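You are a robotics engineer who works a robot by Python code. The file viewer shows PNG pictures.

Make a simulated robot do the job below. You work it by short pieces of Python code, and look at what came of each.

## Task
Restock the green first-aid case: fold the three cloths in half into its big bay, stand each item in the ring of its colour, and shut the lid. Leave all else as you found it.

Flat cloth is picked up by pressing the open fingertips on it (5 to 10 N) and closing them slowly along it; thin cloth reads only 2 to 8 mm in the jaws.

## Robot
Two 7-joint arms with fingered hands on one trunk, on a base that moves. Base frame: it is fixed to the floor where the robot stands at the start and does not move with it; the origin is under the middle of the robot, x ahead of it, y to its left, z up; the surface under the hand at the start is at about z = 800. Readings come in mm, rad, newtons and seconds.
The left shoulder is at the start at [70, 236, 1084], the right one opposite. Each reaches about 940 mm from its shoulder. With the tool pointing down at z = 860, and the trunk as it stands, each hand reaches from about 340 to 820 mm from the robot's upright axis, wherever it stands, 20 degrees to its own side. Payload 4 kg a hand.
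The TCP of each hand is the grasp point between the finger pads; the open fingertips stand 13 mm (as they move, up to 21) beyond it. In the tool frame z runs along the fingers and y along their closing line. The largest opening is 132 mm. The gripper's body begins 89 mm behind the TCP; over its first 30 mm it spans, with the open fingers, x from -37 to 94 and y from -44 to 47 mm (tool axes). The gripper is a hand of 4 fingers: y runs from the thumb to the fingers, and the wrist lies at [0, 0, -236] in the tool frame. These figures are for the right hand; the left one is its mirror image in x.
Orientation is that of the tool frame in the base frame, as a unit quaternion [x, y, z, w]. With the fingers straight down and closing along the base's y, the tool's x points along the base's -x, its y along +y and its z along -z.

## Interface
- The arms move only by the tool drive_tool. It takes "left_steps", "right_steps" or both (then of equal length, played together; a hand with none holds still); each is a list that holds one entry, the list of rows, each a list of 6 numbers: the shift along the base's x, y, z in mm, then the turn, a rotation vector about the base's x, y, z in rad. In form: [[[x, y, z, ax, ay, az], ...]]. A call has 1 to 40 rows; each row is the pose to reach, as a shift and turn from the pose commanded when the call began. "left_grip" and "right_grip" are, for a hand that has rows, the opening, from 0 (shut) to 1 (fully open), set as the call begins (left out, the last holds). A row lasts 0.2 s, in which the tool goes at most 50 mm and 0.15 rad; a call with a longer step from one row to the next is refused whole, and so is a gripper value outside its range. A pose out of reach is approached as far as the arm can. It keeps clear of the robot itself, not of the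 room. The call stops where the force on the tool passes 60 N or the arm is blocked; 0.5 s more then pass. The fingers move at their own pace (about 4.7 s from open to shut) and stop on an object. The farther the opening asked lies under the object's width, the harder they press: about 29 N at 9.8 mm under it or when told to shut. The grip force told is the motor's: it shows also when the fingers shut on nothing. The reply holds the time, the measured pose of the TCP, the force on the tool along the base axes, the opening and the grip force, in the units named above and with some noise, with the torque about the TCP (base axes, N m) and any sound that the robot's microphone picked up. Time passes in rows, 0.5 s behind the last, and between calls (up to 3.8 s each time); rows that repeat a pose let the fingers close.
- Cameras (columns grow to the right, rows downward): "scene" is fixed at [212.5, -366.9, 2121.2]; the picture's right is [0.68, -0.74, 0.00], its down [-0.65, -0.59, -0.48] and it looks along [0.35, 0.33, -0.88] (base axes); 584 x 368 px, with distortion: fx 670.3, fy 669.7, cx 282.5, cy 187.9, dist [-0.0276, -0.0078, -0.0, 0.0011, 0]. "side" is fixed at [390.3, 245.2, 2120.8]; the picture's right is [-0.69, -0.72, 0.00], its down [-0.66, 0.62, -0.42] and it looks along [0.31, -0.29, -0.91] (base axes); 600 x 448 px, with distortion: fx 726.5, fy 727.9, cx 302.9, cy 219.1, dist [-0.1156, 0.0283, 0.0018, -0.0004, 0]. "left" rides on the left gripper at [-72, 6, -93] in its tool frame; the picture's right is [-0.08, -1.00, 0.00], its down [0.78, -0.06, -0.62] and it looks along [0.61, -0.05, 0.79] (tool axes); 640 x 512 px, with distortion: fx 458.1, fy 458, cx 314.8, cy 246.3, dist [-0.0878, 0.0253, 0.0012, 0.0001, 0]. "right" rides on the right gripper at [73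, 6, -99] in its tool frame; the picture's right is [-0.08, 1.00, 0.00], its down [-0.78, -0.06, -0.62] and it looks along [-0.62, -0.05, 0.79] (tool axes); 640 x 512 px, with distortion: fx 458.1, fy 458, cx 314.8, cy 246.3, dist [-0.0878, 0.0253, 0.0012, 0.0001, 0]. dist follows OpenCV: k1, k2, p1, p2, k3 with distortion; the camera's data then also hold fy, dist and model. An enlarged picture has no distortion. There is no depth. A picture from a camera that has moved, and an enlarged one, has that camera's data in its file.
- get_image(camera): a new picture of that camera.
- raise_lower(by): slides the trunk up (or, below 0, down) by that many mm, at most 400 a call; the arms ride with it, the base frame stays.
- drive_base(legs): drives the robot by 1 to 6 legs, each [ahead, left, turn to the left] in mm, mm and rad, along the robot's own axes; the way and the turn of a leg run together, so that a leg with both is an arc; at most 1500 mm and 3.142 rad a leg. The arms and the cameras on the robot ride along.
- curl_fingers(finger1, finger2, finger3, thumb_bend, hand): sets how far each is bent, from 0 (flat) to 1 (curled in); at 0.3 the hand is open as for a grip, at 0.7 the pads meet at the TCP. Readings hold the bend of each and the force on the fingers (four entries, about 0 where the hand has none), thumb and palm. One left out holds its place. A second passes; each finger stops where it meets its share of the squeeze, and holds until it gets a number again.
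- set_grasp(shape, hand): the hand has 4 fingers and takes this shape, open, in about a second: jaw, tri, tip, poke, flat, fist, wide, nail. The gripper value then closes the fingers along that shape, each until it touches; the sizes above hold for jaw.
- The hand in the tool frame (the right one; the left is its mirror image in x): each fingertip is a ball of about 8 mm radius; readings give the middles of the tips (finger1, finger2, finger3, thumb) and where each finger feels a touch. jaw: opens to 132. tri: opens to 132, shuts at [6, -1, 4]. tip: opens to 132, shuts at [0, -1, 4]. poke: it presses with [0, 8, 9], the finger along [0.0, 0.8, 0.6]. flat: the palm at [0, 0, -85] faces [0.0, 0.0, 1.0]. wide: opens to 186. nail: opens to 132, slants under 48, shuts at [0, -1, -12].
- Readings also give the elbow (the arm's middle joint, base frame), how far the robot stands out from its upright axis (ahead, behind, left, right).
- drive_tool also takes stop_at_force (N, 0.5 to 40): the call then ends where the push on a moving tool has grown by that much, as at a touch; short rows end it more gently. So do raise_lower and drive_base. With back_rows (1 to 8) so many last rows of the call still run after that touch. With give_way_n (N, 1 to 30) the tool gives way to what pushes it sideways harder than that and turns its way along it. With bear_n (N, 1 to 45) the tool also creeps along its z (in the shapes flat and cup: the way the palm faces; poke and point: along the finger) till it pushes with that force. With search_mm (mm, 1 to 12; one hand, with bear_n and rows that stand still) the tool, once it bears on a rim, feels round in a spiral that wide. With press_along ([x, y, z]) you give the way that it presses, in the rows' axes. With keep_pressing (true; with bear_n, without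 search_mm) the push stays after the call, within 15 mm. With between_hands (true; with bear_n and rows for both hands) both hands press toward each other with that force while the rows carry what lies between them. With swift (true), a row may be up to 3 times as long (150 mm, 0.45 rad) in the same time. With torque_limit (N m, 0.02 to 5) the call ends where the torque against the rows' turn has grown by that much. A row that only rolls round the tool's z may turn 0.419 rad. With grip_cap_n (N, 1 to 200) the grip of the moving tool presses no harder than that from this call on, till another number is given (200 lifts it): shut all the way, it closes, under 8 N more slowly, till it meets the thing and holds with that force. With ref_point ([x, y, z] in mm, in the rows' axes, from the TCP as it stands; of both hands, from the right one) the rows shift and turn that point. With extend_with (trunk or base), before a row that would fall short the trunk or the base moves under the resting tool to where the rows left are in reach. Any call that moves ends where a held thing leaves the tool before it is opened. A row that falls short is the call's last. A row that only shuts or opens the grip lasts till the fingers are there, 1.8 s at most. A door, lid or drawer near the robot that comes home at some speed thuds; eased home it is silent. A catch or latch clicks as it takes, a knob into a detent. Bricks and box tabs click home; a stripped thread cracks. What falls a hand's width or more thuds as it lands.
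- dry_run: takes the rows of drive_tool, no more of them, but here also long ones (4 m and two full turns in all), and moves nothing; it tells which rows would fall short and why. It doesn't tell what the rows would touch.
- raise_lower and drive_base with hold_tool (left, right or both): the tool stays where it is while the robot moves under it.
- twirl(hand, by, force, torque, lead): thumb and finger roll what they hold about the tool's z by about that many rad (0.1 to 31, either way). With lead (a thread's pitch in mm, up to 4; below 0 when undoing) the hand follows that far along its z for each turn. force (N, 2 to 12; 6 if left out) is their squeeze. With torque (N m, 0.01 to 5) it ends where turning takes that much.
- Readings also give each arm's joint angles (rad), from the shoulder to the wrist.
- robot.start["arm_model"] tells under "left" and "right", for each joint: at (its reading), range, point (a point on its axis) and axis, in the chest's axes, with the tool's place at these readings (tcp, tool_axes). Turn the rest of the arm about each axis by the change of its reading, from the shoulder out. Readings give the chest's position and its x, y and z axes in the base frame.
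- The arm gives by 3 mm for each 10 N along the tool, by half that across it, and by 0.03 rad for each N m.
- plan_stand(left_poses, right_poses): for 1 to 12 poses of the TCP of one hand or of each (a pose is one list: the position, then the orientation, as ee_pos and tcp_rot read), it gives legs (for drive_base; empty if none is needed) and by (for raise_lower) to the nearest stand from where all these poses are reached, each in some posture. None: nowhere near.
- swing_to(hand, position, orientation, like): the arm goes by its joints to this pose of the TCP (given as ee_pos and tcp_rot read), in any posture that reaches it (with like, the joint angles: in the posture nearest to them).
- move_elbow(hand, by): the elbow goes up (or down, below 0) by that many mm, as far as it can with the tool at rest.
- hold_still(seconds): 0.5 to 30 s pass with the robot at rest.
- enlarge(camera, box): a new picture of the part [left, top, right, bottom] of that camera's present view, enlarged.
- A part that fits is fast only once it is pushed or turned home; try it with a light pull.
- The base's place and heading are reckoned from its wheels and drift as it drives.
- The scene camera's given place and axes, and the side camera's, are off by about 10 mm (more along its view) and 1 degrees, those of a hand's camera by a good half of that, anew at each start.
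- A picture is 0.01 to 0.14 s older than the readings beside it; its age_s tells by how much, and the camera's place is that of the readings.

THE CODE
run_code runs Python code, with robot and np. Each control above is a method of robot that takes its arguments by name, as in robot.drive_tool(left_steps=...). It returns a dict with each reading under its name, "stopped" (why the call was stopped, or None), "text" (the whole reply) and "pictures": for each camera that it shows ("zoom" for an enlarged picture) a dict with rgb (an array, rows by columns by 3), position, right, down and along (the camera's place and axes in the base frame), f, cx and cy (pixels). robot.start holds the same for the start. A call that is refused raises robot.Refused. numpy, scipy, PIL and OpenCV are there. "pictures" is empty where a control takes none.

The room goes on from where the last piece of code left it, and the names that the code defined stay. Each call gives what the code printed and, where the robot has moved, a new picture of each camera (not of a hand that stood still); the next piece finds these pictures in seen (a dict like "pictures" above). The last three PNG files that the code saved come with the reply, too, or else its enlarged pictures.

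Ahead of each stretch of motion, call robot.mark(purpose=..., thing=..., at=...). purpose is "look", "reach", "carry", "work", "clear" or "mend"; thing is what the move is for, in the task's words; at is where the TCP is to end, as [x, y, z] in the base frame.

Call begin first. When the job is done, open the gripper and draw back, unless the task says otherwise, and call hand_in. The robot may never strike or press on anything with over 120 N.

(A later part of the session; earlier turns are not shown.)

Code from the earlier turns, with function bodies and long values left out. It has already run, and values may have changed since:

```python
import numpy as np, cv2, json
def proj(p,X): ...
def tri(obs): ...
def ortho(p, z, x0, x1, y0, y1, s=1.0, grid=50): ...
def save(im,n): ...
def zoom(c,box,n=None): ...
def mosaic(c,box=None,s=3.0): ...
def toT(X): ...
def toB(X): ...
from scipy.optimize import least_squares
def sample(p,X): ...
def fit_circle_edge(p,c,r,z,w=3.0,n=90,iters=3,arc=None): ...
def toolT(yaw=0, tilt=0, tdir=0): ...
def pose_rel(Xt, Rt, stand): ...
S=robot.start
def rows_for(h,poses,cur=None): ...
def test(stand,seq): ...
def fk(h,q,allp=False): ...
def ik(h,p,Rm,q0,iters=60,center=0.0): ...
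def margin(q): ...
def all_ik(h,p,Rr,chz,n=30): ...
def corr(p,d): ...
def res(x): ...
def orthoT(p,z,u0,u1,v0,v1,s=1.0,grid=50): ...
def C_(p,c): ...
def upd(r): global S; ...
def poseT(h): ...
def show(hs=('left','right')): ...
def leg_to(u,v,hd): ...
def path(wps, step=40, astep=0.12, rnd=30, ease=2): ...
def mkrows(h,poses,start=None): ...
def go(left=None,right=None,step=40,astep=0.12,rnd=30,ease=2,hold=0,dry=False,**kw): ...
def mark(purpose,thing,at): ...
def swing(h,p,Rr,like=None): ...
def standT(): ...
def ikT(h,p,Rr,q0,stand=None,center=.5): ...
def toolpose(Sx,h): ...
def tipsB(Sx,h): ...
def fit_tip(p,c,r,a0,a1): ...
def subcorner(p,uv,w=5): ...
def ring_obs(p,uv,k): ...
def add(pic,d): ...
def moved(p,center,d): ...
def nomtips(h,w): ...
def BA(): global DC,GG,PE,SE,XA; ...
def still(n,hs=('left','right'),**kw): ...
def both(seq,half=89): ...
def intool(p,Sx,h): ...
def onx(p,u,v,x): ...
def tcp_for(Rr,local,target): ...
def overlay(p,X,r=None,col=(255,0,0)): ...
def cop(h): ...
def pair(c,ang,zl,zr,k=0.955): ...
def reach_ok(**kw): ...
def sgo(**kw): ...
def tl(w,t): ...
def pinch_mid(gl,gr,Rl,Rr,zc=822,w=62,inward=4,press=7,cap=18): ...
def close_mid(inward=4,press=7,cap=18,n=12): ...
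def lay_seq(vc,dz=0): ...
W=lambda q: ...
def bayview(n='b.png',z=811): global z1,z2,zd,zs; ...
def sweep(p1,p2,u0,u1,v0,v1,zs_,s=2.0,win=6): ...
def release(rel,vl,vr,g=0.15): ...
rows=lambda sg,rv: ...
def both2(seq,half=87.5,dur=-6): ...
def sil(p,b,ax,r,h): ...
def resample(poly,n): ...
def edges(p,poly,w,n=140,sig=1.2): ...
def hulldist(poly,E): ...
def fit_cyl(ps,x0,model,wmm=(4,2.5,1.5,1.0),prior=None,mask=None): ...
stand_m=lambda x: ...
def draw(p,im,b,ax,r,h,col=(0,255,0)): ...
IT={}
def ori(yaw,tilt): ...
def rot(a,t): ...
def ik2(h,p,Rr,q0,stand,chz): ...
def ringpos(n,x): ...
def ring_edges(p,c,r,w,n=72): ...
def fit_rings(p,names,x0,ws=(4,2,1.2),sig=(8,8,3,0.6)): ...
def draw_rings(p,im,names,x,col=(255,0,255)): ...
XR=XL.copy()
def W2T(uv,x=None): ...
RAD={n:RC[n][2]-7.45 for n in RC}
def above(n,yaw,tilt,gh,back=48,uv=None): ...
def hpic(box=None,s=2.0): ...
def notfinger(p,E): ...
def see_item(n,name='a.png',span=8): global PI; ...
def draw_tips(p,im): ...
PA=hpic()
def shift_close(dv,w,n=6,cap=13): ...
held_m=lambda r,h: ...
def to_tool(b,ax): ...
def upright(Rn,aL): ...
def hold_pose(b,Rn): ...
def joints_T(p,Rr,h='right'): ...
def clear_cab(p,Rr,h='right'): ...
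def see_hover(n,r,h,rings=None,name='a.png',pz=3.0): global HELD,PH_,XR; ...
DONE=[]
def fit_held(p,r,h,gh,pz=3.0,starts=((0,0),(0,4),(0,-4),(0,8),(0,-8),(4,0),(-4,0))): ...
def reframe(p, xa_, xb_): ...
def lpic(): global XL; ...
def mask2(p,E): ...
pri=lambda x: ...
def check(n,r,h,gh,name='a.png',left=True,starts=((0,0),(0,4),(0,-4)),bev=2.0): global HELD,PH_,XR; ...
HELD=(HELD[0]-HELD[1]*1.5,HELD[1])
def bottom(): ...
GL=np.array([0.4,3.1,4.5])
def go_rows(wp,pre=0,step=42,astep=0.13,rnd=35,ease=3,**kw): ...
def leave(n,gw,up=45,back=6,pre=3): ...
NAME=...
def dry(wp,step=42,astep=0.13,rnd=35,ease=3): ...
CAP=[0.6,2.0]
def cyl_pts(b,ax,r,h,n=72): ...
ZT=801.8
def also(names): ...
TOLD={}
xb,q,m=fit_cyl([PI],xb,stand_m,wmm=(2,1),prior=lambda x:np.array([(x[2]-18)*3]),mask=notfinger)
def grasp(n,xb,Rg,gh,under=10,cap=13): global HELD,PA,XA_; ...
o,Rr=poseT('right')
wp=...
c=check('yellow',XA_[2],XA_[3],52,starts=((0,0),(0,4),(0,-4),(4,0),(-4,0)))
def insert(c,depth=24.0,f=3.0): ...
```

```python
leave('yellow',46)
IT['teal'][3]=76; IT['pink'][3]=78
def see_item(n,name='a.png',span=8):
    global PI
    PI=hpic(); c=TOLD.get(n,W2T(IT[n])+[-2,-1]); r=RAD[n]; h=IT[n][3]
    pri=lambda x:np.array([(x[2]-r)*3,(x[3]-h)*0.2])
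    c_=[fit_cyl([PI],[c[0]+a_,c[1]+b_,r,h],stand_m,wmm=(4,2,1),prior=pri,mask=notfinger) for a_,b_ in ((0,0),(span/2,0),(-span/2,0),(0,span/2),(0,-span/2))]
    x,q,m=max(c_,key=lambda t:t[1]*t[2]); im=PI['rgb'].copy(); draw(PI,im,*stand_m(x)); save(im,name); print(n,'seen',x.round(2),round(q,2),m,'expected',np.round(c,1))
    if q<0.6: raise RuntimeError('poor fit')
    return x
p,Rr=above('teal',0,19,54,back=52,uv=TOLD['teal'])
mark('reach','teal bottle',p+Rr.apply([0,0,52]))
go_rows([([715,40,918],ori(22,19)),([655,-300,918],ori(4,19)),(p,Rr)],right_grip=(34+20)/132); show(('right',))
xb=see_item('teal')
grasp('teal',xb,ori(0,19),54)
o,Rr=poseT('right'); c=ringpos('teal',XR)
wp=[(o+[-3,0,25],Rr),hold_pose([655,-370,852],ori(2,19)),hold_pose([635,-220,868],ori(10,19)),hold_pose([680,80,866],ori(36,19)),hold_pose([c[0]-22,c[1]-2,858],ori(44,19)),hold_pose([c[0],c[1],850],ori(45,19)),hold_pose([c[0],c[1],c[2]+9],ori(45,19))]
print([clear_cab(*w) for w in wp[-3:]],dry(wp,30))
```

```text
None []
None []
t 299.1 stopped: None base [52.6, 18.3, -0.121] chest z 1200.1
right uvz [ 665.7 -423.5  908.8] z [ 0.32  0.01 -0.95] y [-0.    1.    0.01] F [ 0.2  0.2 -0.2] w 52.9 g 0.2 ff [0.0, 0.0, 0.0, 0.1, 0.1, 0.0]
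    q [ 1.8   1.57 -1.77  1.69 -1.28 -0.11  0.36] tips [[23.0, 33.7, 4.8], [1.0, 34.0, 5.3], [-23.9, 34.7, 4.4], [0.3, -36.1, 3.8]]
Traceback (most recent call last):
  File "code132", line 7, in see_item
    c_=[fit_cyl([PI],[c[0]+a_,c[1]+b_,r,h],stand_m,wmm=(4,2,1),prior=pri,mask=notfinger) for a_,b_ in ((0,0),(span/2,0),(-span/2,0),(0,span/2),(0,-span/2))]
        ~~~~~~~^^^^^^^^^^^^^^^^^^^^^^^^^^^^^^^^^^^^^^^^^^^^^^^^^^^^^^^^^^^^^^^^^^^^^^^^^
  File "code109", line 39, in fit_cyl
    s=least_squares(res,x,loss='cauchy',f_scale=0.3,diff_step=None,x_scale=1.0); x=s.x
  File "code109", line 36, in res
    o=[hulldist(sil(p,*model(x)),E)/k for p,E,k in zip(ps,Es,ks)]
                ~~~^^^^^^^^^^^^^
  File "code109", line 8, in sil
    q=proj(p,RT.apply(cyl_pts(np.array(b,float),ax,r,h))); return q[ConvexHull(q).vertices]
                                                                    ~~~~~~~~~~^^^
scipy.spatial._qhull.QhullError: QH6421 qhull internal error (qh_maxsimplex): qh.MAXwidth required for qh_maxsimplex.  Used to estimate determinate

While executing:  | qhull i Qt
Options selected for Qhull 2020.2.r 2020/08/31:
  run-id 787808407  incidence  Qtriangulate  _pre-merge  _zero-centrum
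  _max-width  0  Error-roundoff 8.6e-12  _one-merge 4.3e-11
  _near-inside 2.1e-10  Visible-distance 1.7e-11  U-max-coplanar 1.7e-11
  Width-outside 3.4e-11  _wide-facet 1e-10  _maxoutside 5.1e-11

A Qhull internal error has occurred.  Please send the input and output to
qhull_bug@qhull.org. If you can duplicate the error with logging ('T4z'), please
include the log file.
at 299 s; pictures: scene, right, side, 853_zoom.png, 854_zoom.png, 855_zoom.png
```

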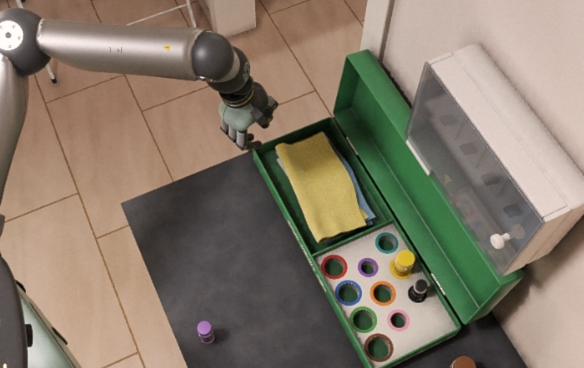

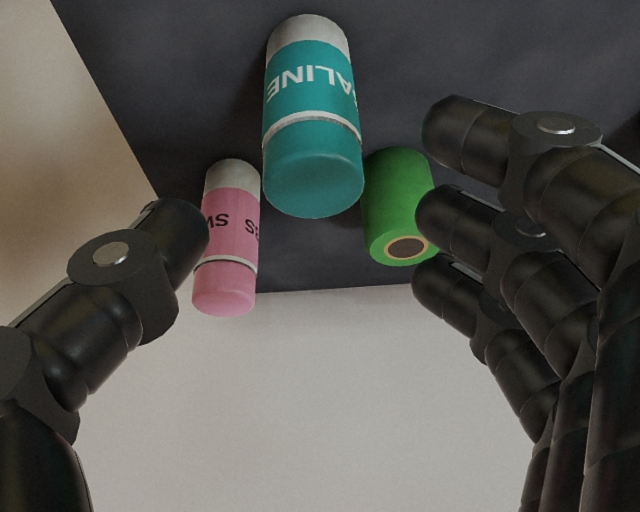

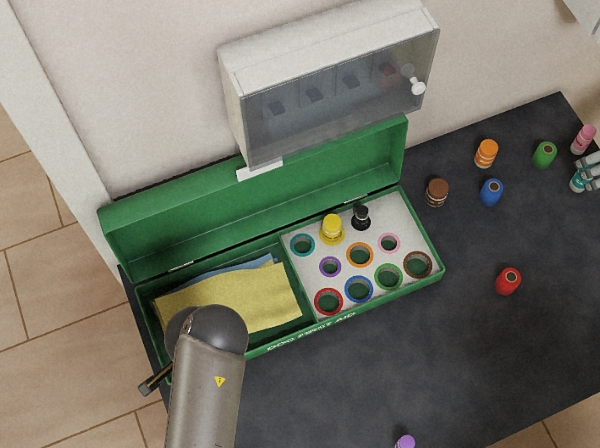

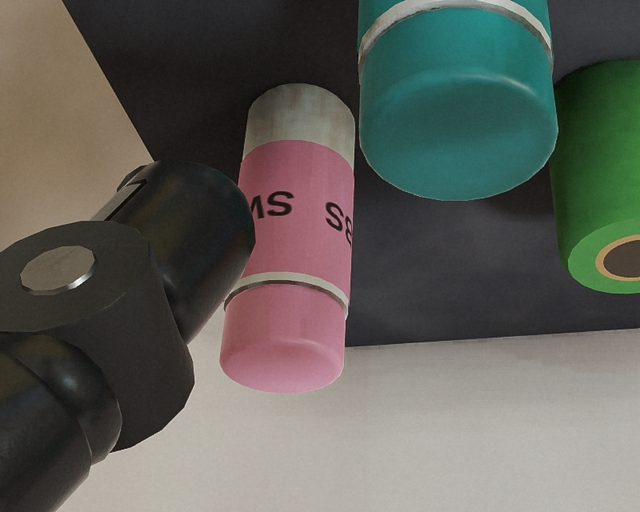

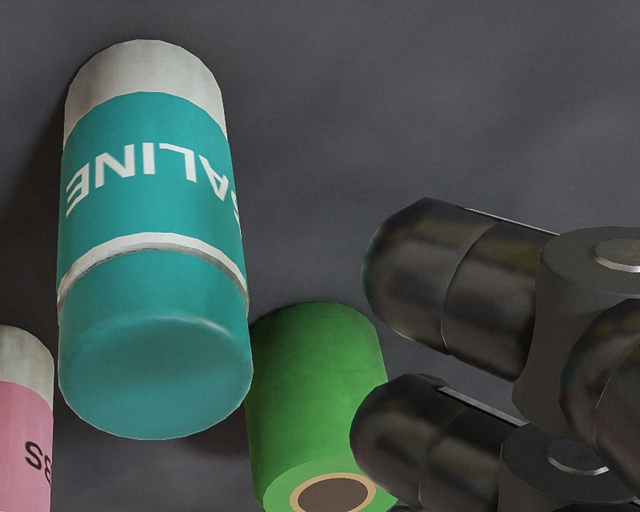

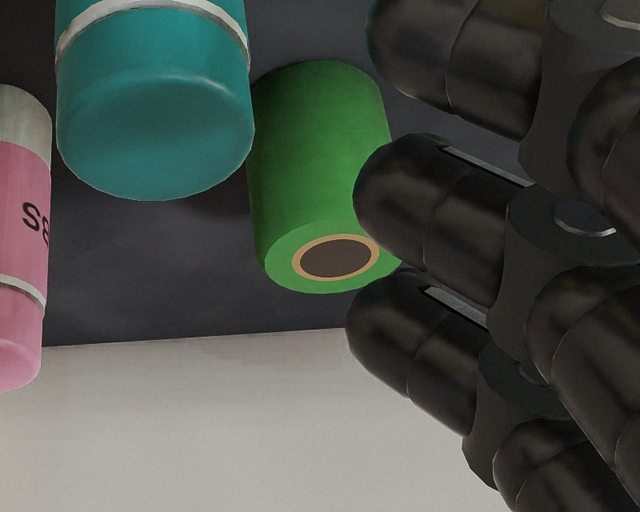

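```python
def fit_cyl(ps,x0,model,wmm=(4,2.5,1.5,1.0),prior=None,mask=None):
    x=np.array(x0,float)
    for w in wmm:
        Es=[];ks=[]
        for p in ps:
            b,ax,r,h=model(x); k=p['f']/abs((toB(b)-p['position'])@np.array(p['along'])); ks.append(k)
            E=edges(p,sil(p,b,ax,r,h),max(w*k,2.5))
            if mask is not None: E=E[mask(p,E)]
            Es.append(E)
        xs=x.copy()
        def res(d):
            y=xs+d; o=[hulldist(sil(p,*model(y)),E)/k for p,E,k in zip(ps,Es,ks)]
            if prior is not None: o.append(prior(y))
            return np.concatenate(o)
        s=least_squares(res,np.full(len(x),0.01),bounds=(-9,9),loss='cauchy',f_scale=0.3,diff_step=None); x=xs+s.x
    return x,float((np.abs(s.fun)<0.4).mean()),len(s.fun)
show(('right',)); print(DONE)
xb=see_item('teal')
also(['pink']); CAP[:]=[0,1.0]; also(['green']); CAP[:]=[0.6,2.0]
```

```text
t 299.1 stopped: None base [52.6, 18.3, -0.121] chest z 1200.1
right uvz [ 665.7 -423.5  908.8] z [ 0.32  0.01 -0.95] y [-0.    1.    0.01] F [ 0.2  0.2 -0.2] w 52.9 g 0.2 ff [0.0, 0.0, 0.0, 0.1, 0.1, 0.0]
    q [ 1.8   1.57 -1.77  1.69 -1.28 -0.11  0.36] tips [[23.0, 33.7, 4.8], [1.0, 34.0, 5.3], [-23.9, 34.7, 4.4], [0.3, -36.1, 3.8]]
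['black', 'yellow']
teal seen [ 684.22 -421.1    17.18   76.15] 0.95 142 expected [ 682.9 -421.3]
pink [ 758.  -468.3   15.    78.6] 0.91 127 vs [ 762.8 -468.7]
green [ 762.6 -380.4   20.    49.6] 0.86 65 vs [ 767.9 -380.3]
at 299 s; pictures: a.png
```

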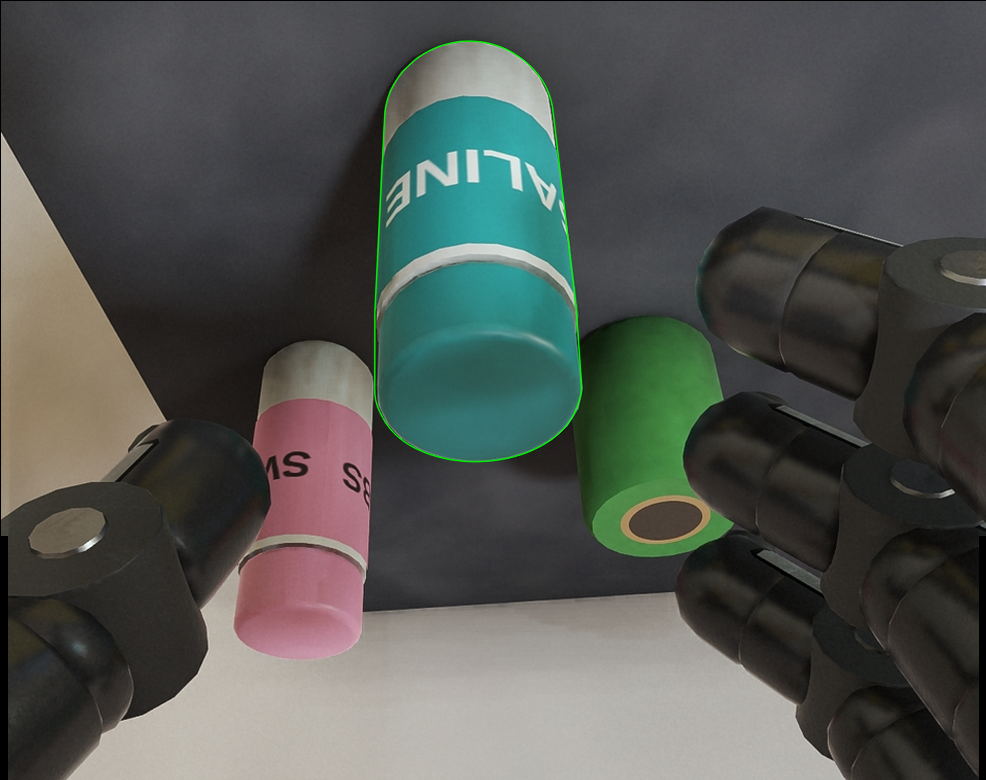

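```python
grasp('teal',xb,ori(0,19),54)
o,Rr=poseT('right'); c=ringpos('teal',XR)
wp=[(o+[-3,0,25],Rr),hold_pose([655,-370,852],ori(2,19)),hold_pose([635,-220,868],ori(10,19)),hold_pose([680,80,866],ori(36,19)),hold_pose([c[0]-22,c[1]-2,858],ori(44,19)),hold_pose([c[0]-1,c[1],850],ori(45,19)),hold_pose([c[0]-1,c[1],c[2]+9],ori(45,19))]
cl=[clear_cab(*w) for w in wp[-3:]]; print(cl)
assert min(min(k[:2]) for k in cl)>15 and S['right_grasp_force']>3
mark('carry','teal bottle',hold_pose([c[0],c[1],806],ori(45,19))[0])
go_rows(wp,step=30,rnd=22); show(('right',))
c=check('teal',XA_[2],XA_[3],54,starts=((0,0),(0,4),(0,-4),(4,0),(-4,0)))
```

```text
None []
at grasp [ 684.05 -421.02   17.14   76.11] 0.92 142 off centre [-0.11 -0.36 -0.27]
None
t 302.7 stopped: None base [52.6, 18.3, -0.121] chest z 1200.1
right uvz [ 682.9 -424.4  860.9] z [ 0.33 -0.   -0.94] y [ 0.  1. -0.] F [-0.2 -0.6  1.6] w 25.6 g 6.6 ff [0.0, 5.3, 0.0, 0.0, 5.8, 0.1]
    q [ 1.7   1.51 -1.83  1.61 -1.12 -0.12  0.34] tips [[22.5, 14.8, 3.3], [0.2, 24.8, 6.4], [-22.7, 16.6, 4.1], [0.8, -20.6, 3.9]]
[(109, 44, np.float64(0.48)), (100, 27, np.float64(0.47)), (100, 32, np.float64(0.47))]
None []
t 309.0 stopped: None base [52.6, 18.3, -0.121] chest z 1198.7
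right uvz [778.5 155.4 894.8] z [ 0.23  0.23 -0.94] y [-0.7   0.71 -0.  ] F [-0.  -0.4 -0.8] w 25.5 g 4.4 ff [0.1, 3.8, 0.1, 0.0, 3.9, 0.0]
    q [ 1.68  0.2  -1.85  0.98 -1.09  0.13  0.31] tips [[22.5, 18.2, 4.1], [0.2, 23.8, 5.9], [-22.6, 18.7, 4.1], [0.1, -23.1, 4.4]]
single [778.5  158.27 835.68  -3.22   1.25] 0.94 90
two    [778.39 158.38 835.31  -1.92   1.86] 0.85 182
rings [-2.   -6.5  -1.33 -0.26] 46 49 {'teal': 45}
ring [777.75 158.   827.37] error [0.65 0.39 7.94] lean % [-1.9  1.9]
at 309 s; pictures: scene, right, side, g.png, a.png
```

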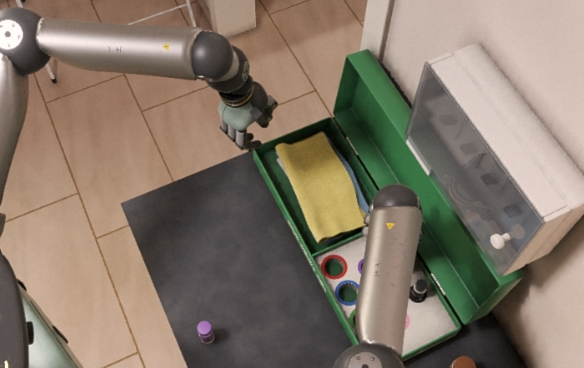

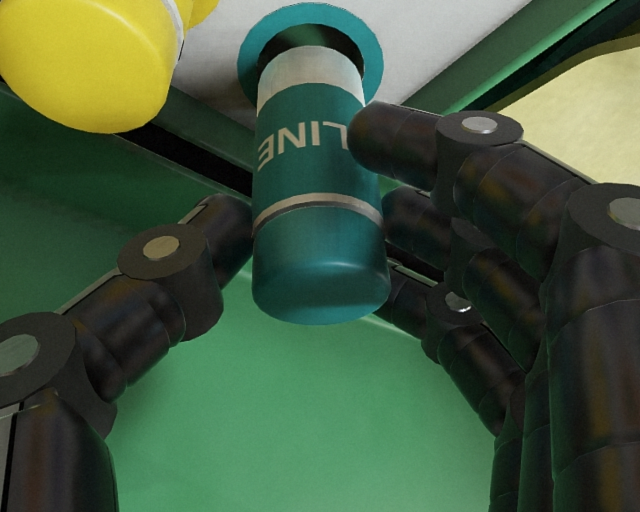

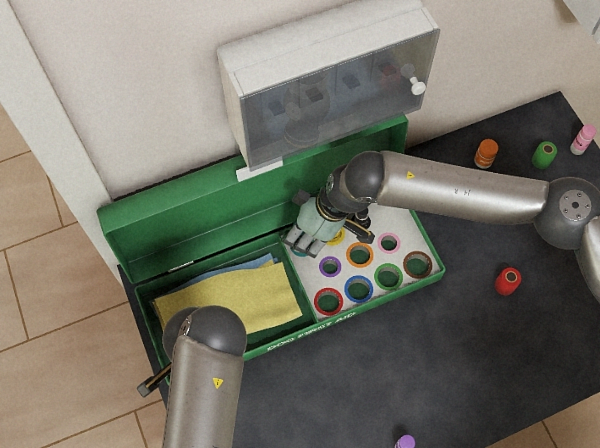

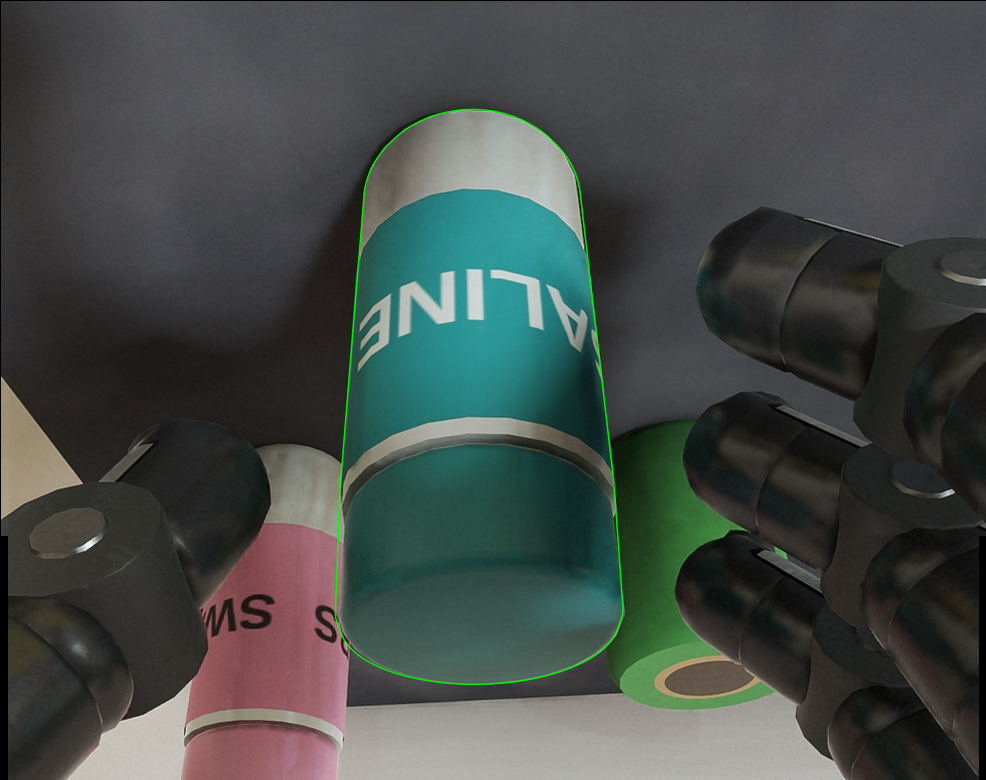

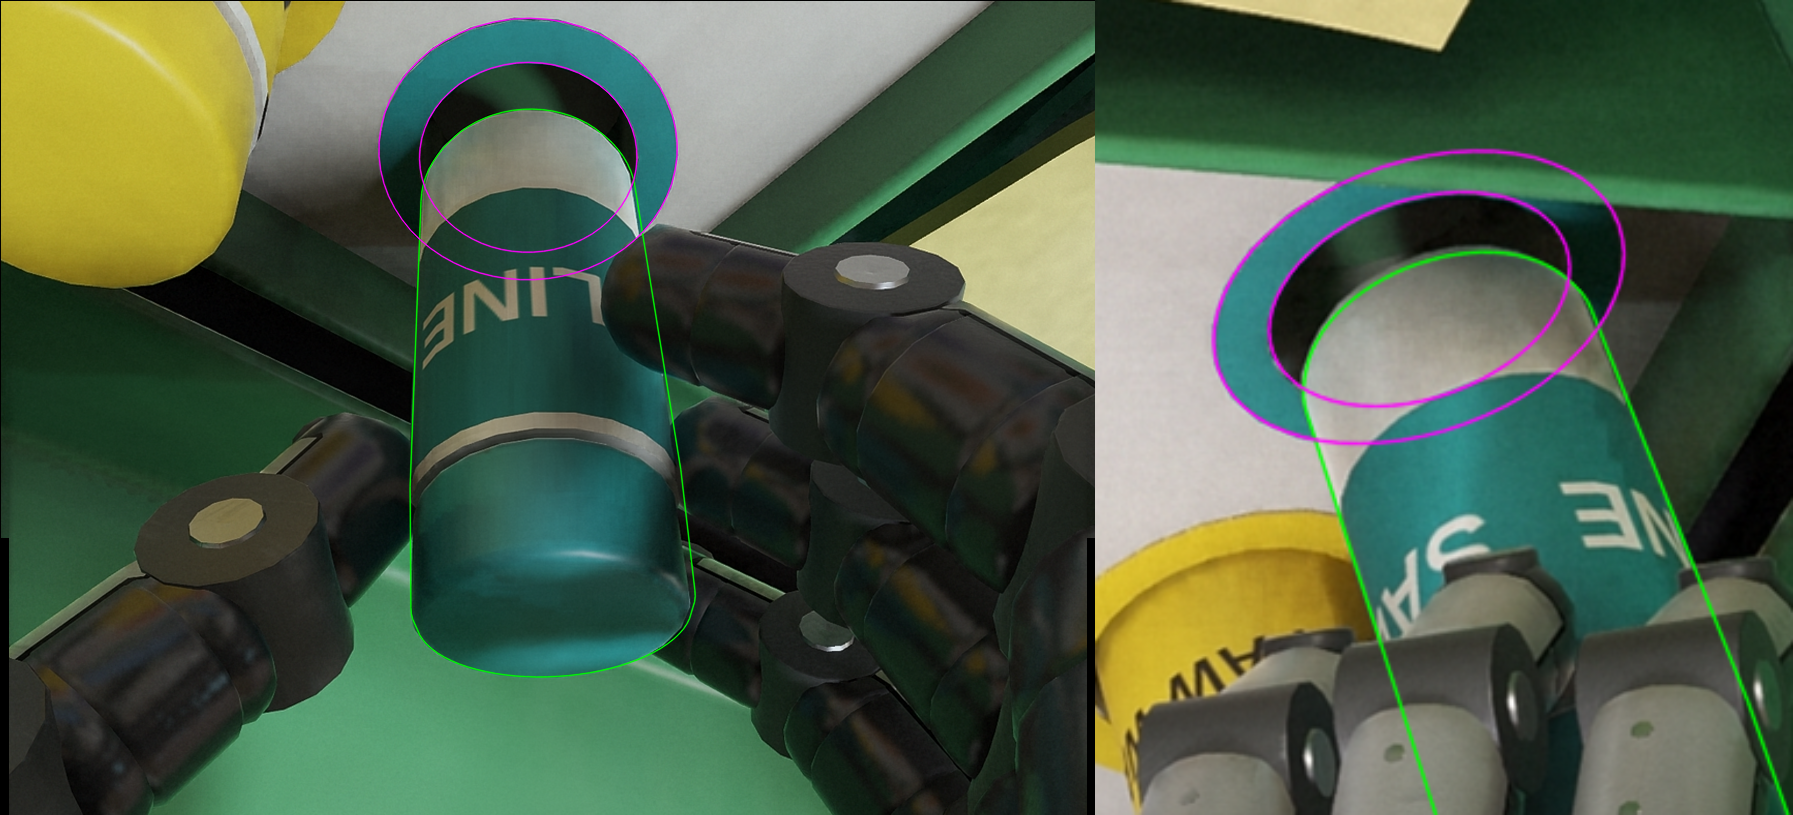

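```python
d=insert(c)
```

```text
stopped in row 9 (right hand): the force on the tool changed []
t 311.5 stopped: stopped in row 9 (right hand): the force on the tool changed by as much as was asked; the commanded pose now lies on the row's line, as far along as the tool got base [52.6, 18.3, -0.121] chest z 1196.0
right uvz [778.7 154.4 867. ] z [ 0.22  0.24 -0.94] y [-0.7   0.71  0.02] F [0.3 0.  0.8] w 25.5 g 4.8 ff [0.0, 4.2, 0.0, 0.1, 4.1, 0.1]
    q [ 1.66  0.2  -1.9   0.97 -1.02  0.16  0.33] tips [[22.5, 18.2, 4.1], [0.2, 23.8, 5.9], [-22.6, 18.7, 4.1], [0.1, -23.1, 4.4]]
bottom rel ring [  0.     0.39 -19.8 ]
at 312 s; pictures: scene, right, side
```

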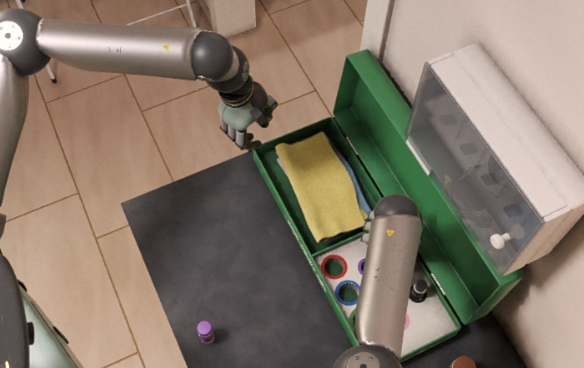

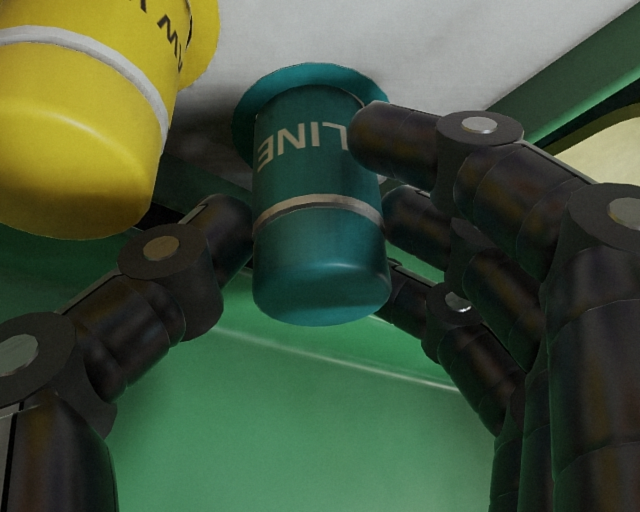

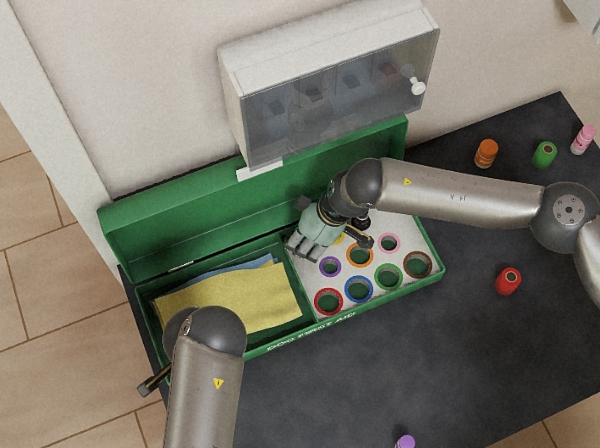

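```python
leave('teal',43)
def fetch(n,yaw,tilt,gh,via,back=50,extra=20,under=10,uv=None):
    uv=TOLD.get(n,W2T(IT[n])+[-3,-1]) if uv is None else uv
    p,Rr=above(n,yaw,tilt,gh,back=back,uv=uv); mark('reach',NAME[n],p+Rr.apply([0,0,back]))
    go_rows(via+[(p,Rr)],right_grip=(2*RAD[n]+extra)/132); show(('right',))
    xb=see_item(n); grasp(n,xb,Rr,gh,under=under)
    if S['right_grasp_force']<3: raise RuntimeError('weak hold')
def carry(n,yaw,tilt,gh,wp,hov=9,left=True):
    c=ringpos(n,XR); wp=wp+[hold_pose([c[0],c[1],c[2]+hov+14],ori(yaw,tilt)),hold_pose([c[0],c[1],c[2]+hov],ori(yaw,tilt))]
    cl=[clear_cab(*w) for w in wp]; print(cl); assert min(min(k[:2]) for k in cl)>15
    mark('carry',NAME[n],hold_pose([c[0],c[1],806],ori(yaw,tilt))[0])
    go_rows(wp,step=30,rnd=20); show(('right',))
    return check(n,XA_[2],XA_[3],gh,starts=((0,0),(0,4),(0,-4),(4,0),(-4,0)),left=left)
fetch('orange',0,17,45,[([705,85,922],ori(32,19)),([730,-150,918],ori(8,18)),([785,-265,912],ori(0,17))])
```

```text
None []
None []
t 318.4 stopped: None base [52.6, 18.3, -0.121] chest z 1196.1
right uvz [ 797.4 -271.5  898.5] z [ 0.29  0.01 -0.96] y [-0.01  1.    0.  ] F [0. 0. 0.] w 56.5 g 0.1 ff [0.0, 0.1, 0.0, 0.1, 0.0, 0.0]
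    q [ 1.77  0.99 -1.88  1.31 -1.2  -0.02  0.57] tips [[23.4, 37.9, 5.1], [-0.6, 37.3, 5.4], [-22.7, 37.4, 4.9], [-0.2, -37.1, 4.1]]
orange seen [ 813.36 -266.92   19.12   58.17] 0.99 142 expected [ 813.8 -268.9]
None []
at grasp [ 813.36 -266.47   19.13   57.98] 0.96 142 off centre [-0.01  0.44  0.18]
None
t 322.3 stopped: None base [52.6, 18.3, -0.121] chest z 1196.1
right uvz [ 812.  -270.   851.8] z [ 0.29 -0.   -0.96] y [ 0.  1. -0.] F [ 0.1 -0.6  1.1] w 29.5 g 3.7 ff [0.0, 2.8, 0.0, 0.1, 3.5, 0.0]
    q [ 1.67  0.93 -1.89  1.2  -1.11 -0.02  0.55] tips [[23.8, 20.7, 3.9], [0.0, 25.6, 5.1], [-22.9, 21.0, 5.7], [0.2, -24.2, 3.8]]
at 322 s; pictures: scene, right, side, a.png, g.png
```

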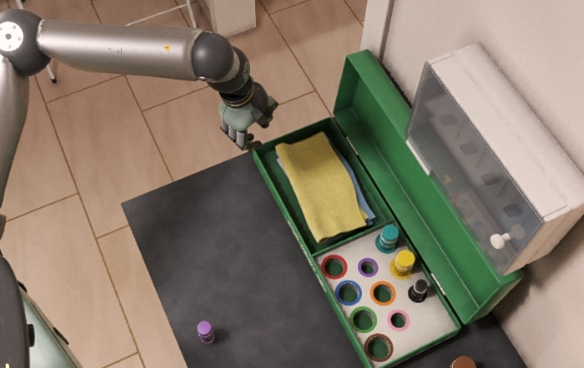

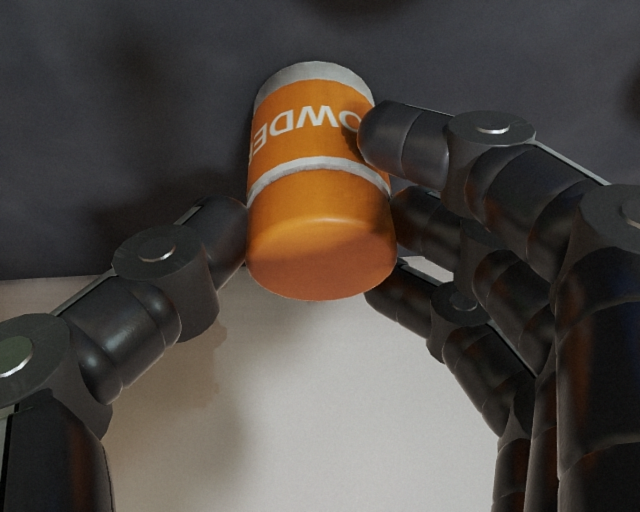

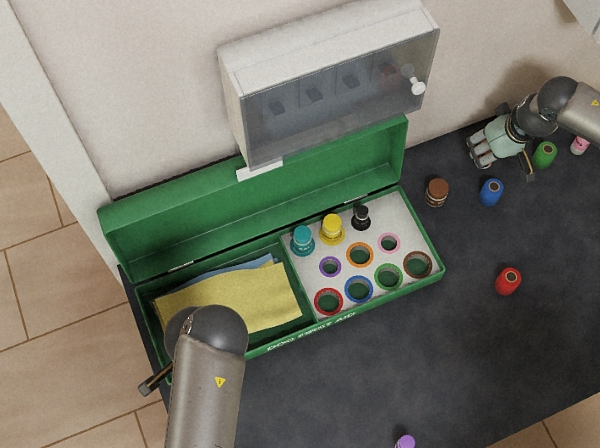

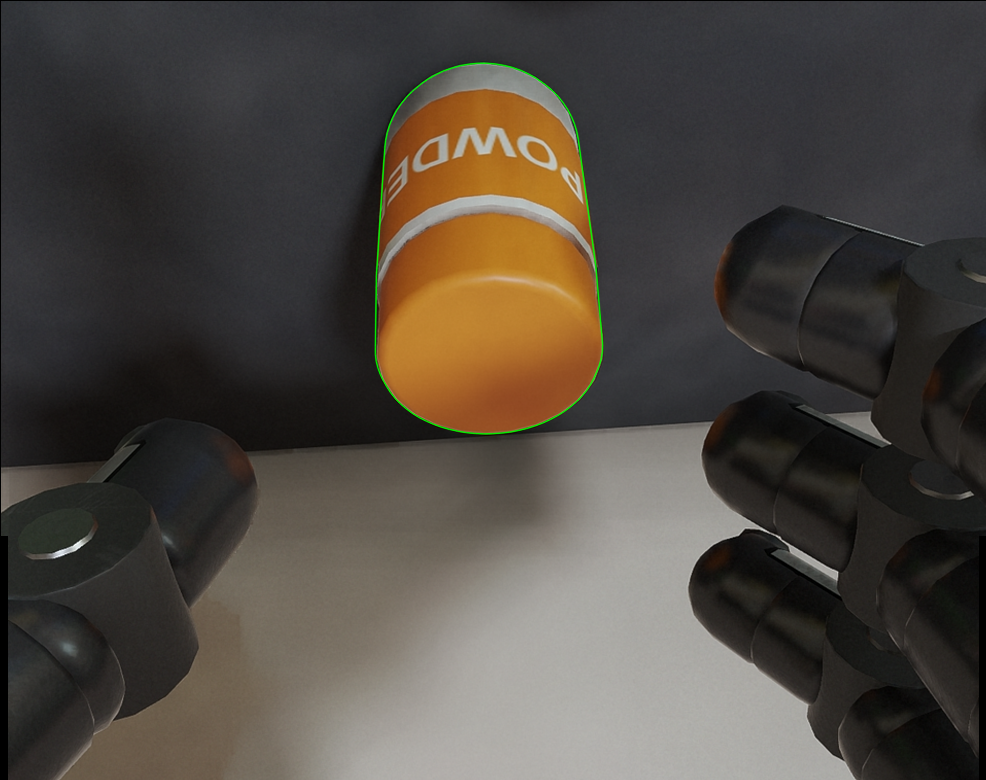

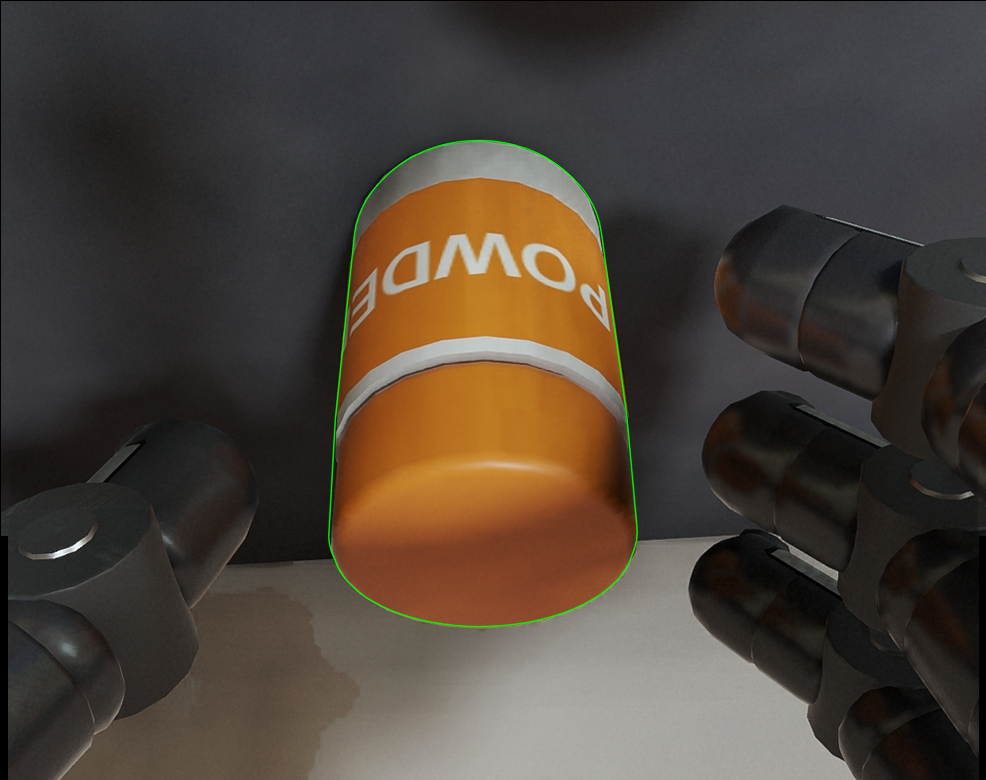

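```python
def carry(n,yaw,tilt,gh,wp,hov=9,left=True,**kw):
    c=ringpos(n,XR); wp=wp+[hold_pose([c[0],c[1],c[2]+hov+14],ori(yaw,tilt)),hold_pose([c[0],c[1],c[2]+hov],ori(yaw,tilt))]
    cl=[clear_cab(*w) for w in wp]; print(cl); assert min(min(k[:2]) for k in cl)>15
    mark('carry',NAME[n],hold_pose([c[0],c[1],806],ori(yaw,tilt))[0])
    go_rows(wp,step=30,rnd=20,**kw); show(('right',))
    return check(n,XA_[2],XA_[3],gh,starts=((0,0),(0,4),(0,-4),(4,0),(-4,0)),left=left)
o,Rr=poseT('right')
c=carry('orange',25,17,45,[(o+[0,0,40],Rr),hold_pose([800,-250,870],ori(2,17)),hold_pose([715,-120,870],ori(12,17)),hold_pose([703,25,864],ori(22,17))],right_grip=24.5/132)
```

```text
[(170, 158, np.float64(0.38)), (160, 144, np.float64(0.35)), (121, 107, np.float64(0.36)), (106, 102, np.float64(0.42)), (108, 92, np.float64(0.44)), (108, 97, np.float64(0.45))]
None []
t 327.0 stopped: None base [52.6, 18.3, -0.121] chest z 1196.5
right uvz [716.1  61.5 886.1] z [ 0.26  0.12 -0.96] y [-0.42  0.91 -0.  ] F [ 0.3  0.1 -0.6] w 26.2 g 5.6 ff [0.0, 4.5, 0.0, 0.1, 4.7, 0.0]
    q [ 1.7   0.49 -1.8   1.49 -1.21 -0.09  0.82] tips [[22.8, 18.1, 4.9], [0.1, 26.8, 6.1], [-23.3, 18.8, 3.9], [0.1, -23.5, 4.7]]
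single [715.28  65.38 836.04  -1.33   2.57] 0.95 86
two    [715.63  65.57 835.37  -0.63   2.4 ] 0.78 171
rings [-1.73 -4.86 -0.83  0.11] 131 139 {'purple': 28, 'orange': 45, 'pink': 39, 'blue': 23}
ring [716.27  66.44 827.87] error [-0.64 -0.86  7.5 ] lean % [-0.6  2.4]
at 327 s; pictures: scene, right, side, a.png
```

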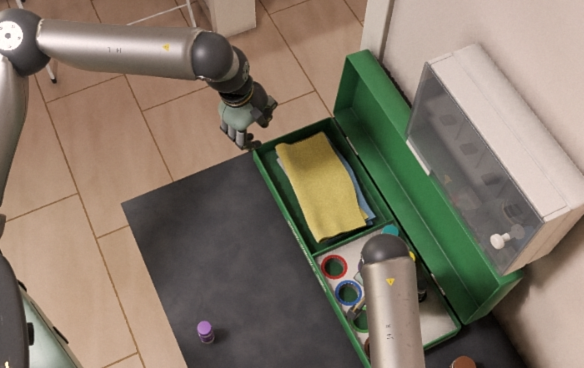

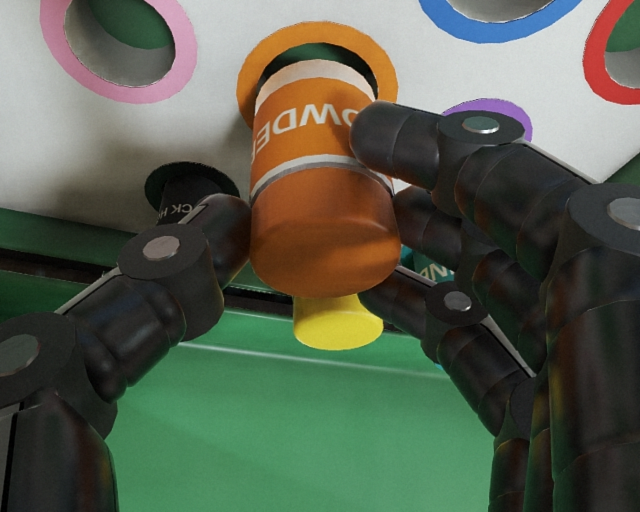

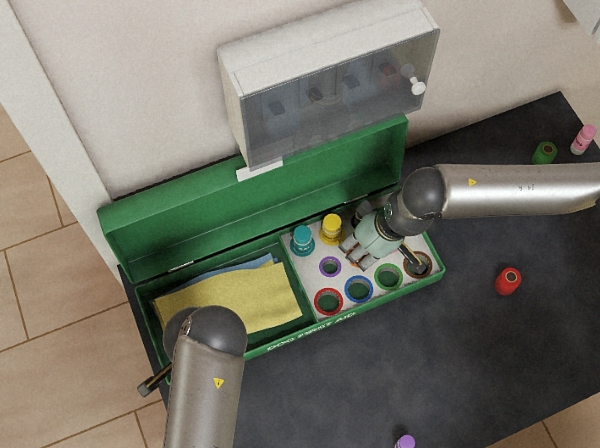

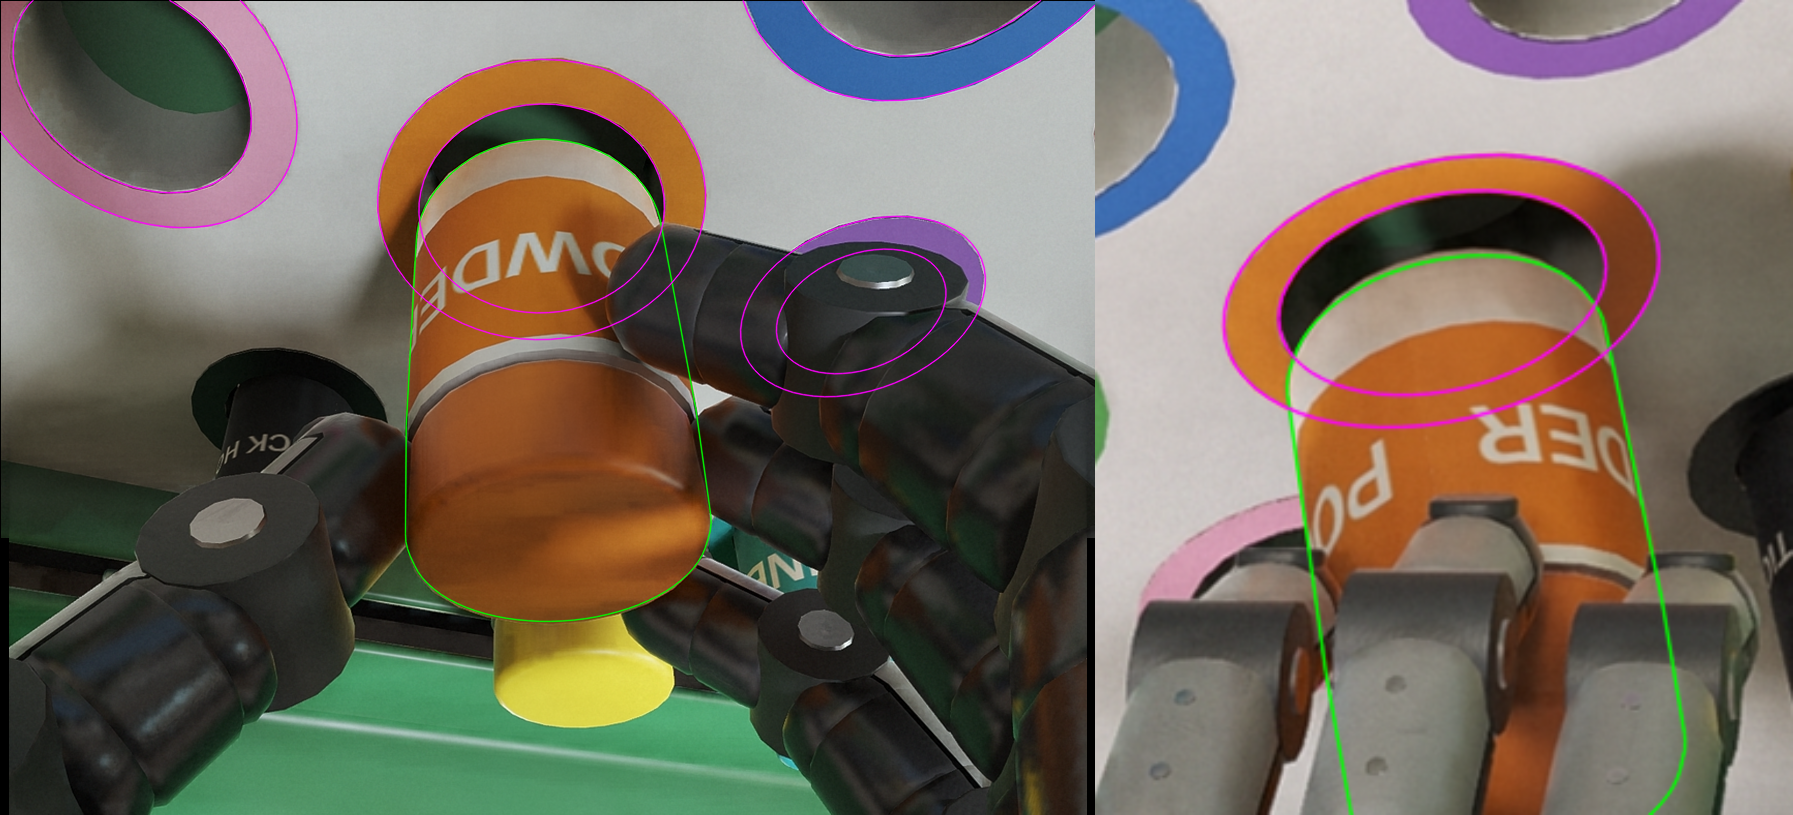

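```python
d=insert(c); assert d[2]<-18
leave('orange',48,up=52)
fetch('pink',-5,19,56,[([700,-20,920],ori(18,18)),([720,-350,920],ori(0,19))],under=12)
```

```text
stopped in row 9 (right hand): the force on the tool changed []
t 329.6 stopped: stopped in row 9 (right hand): the force on the tool changed by as much as was asked; the commanded pose now lies on the row's line, as far along as the tool got base [52.6, 18.3, -0.121] chest z 1196.0
right uvz [716.8  60.5 857.9] z [ 0.26  0.14 -0.96] y [-0.42  0.91  0.02] F [0.1 0.  0.9] w 26.2 g 5.2 ff [0.0, 4.9, 0.1, 0.1, 4.9, 0.0]
    q [ 1.67  0.5  -1.83  1.49 -1.14 -0.11  0.81] tips [[22.8, 18.1, 4.9], [0.1, 26.8, 6.1], [-23.3, 18.8, 3.9], [0.1, -23.5, 4.7]]
bottom rel ring [  0.09  -0.87 -20.61]
None []
None []
t 337.4 stopped: None base [52.6, 18.3, -0.121] chest z 1196.4
right uvz [ 741.  -470.3  909.8] z [ 0.32 -0.03 -0.95] y [0.08 1.   0.  ] F [ 0.1 -0.2  0. ] w 49.4 g 0.0 ff [0.1, 0.0, 0.0, 0.0, 0.0, 0.1]
    q [ 1.8   1.36 -1.82  1.27 -1.23 -0.02  0.24] tips [[23.2, 33.6, 5.3], [-0.1, 33.4, 5.3], [-23.3, 33.3, 5.3], [-0.3, -33.6, 3.5]]
pink seen [ 758.21 -468.66   15.25   78.11] 0.95 142 expected [ 758.  -468.3]
None []
at grasp [ 758.22 -468.34   15.21   78.07] 0.92 142 off centre [-0.38  0.29 -0.16]
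None
t 341.3 stopped: None base [52.6, 18.3, -0.121] chest z 1196.4
right uvz [ 756.4 -471.8  862.2] z [ 0.32 -0.03 -0.95] y [0.09 1.   0.  ] F [-0.1 -0.1  0.3] w 21.4 g 11.0 ff [0.0, 8.4, 0.3, 0.0, 8.6, 0.0]
    q [ 1.68  1.3  -1.84  1.18 -1.1   0.02  0.25] tips [[23.3, 12.7, 3.4], [0.6, 24.5, 5.8], [-23.1, 11.7, 3.5], [0.0, -17.9, 1.6]]
at 341 s; pictures: scene, right, side, a.png, g.png
```

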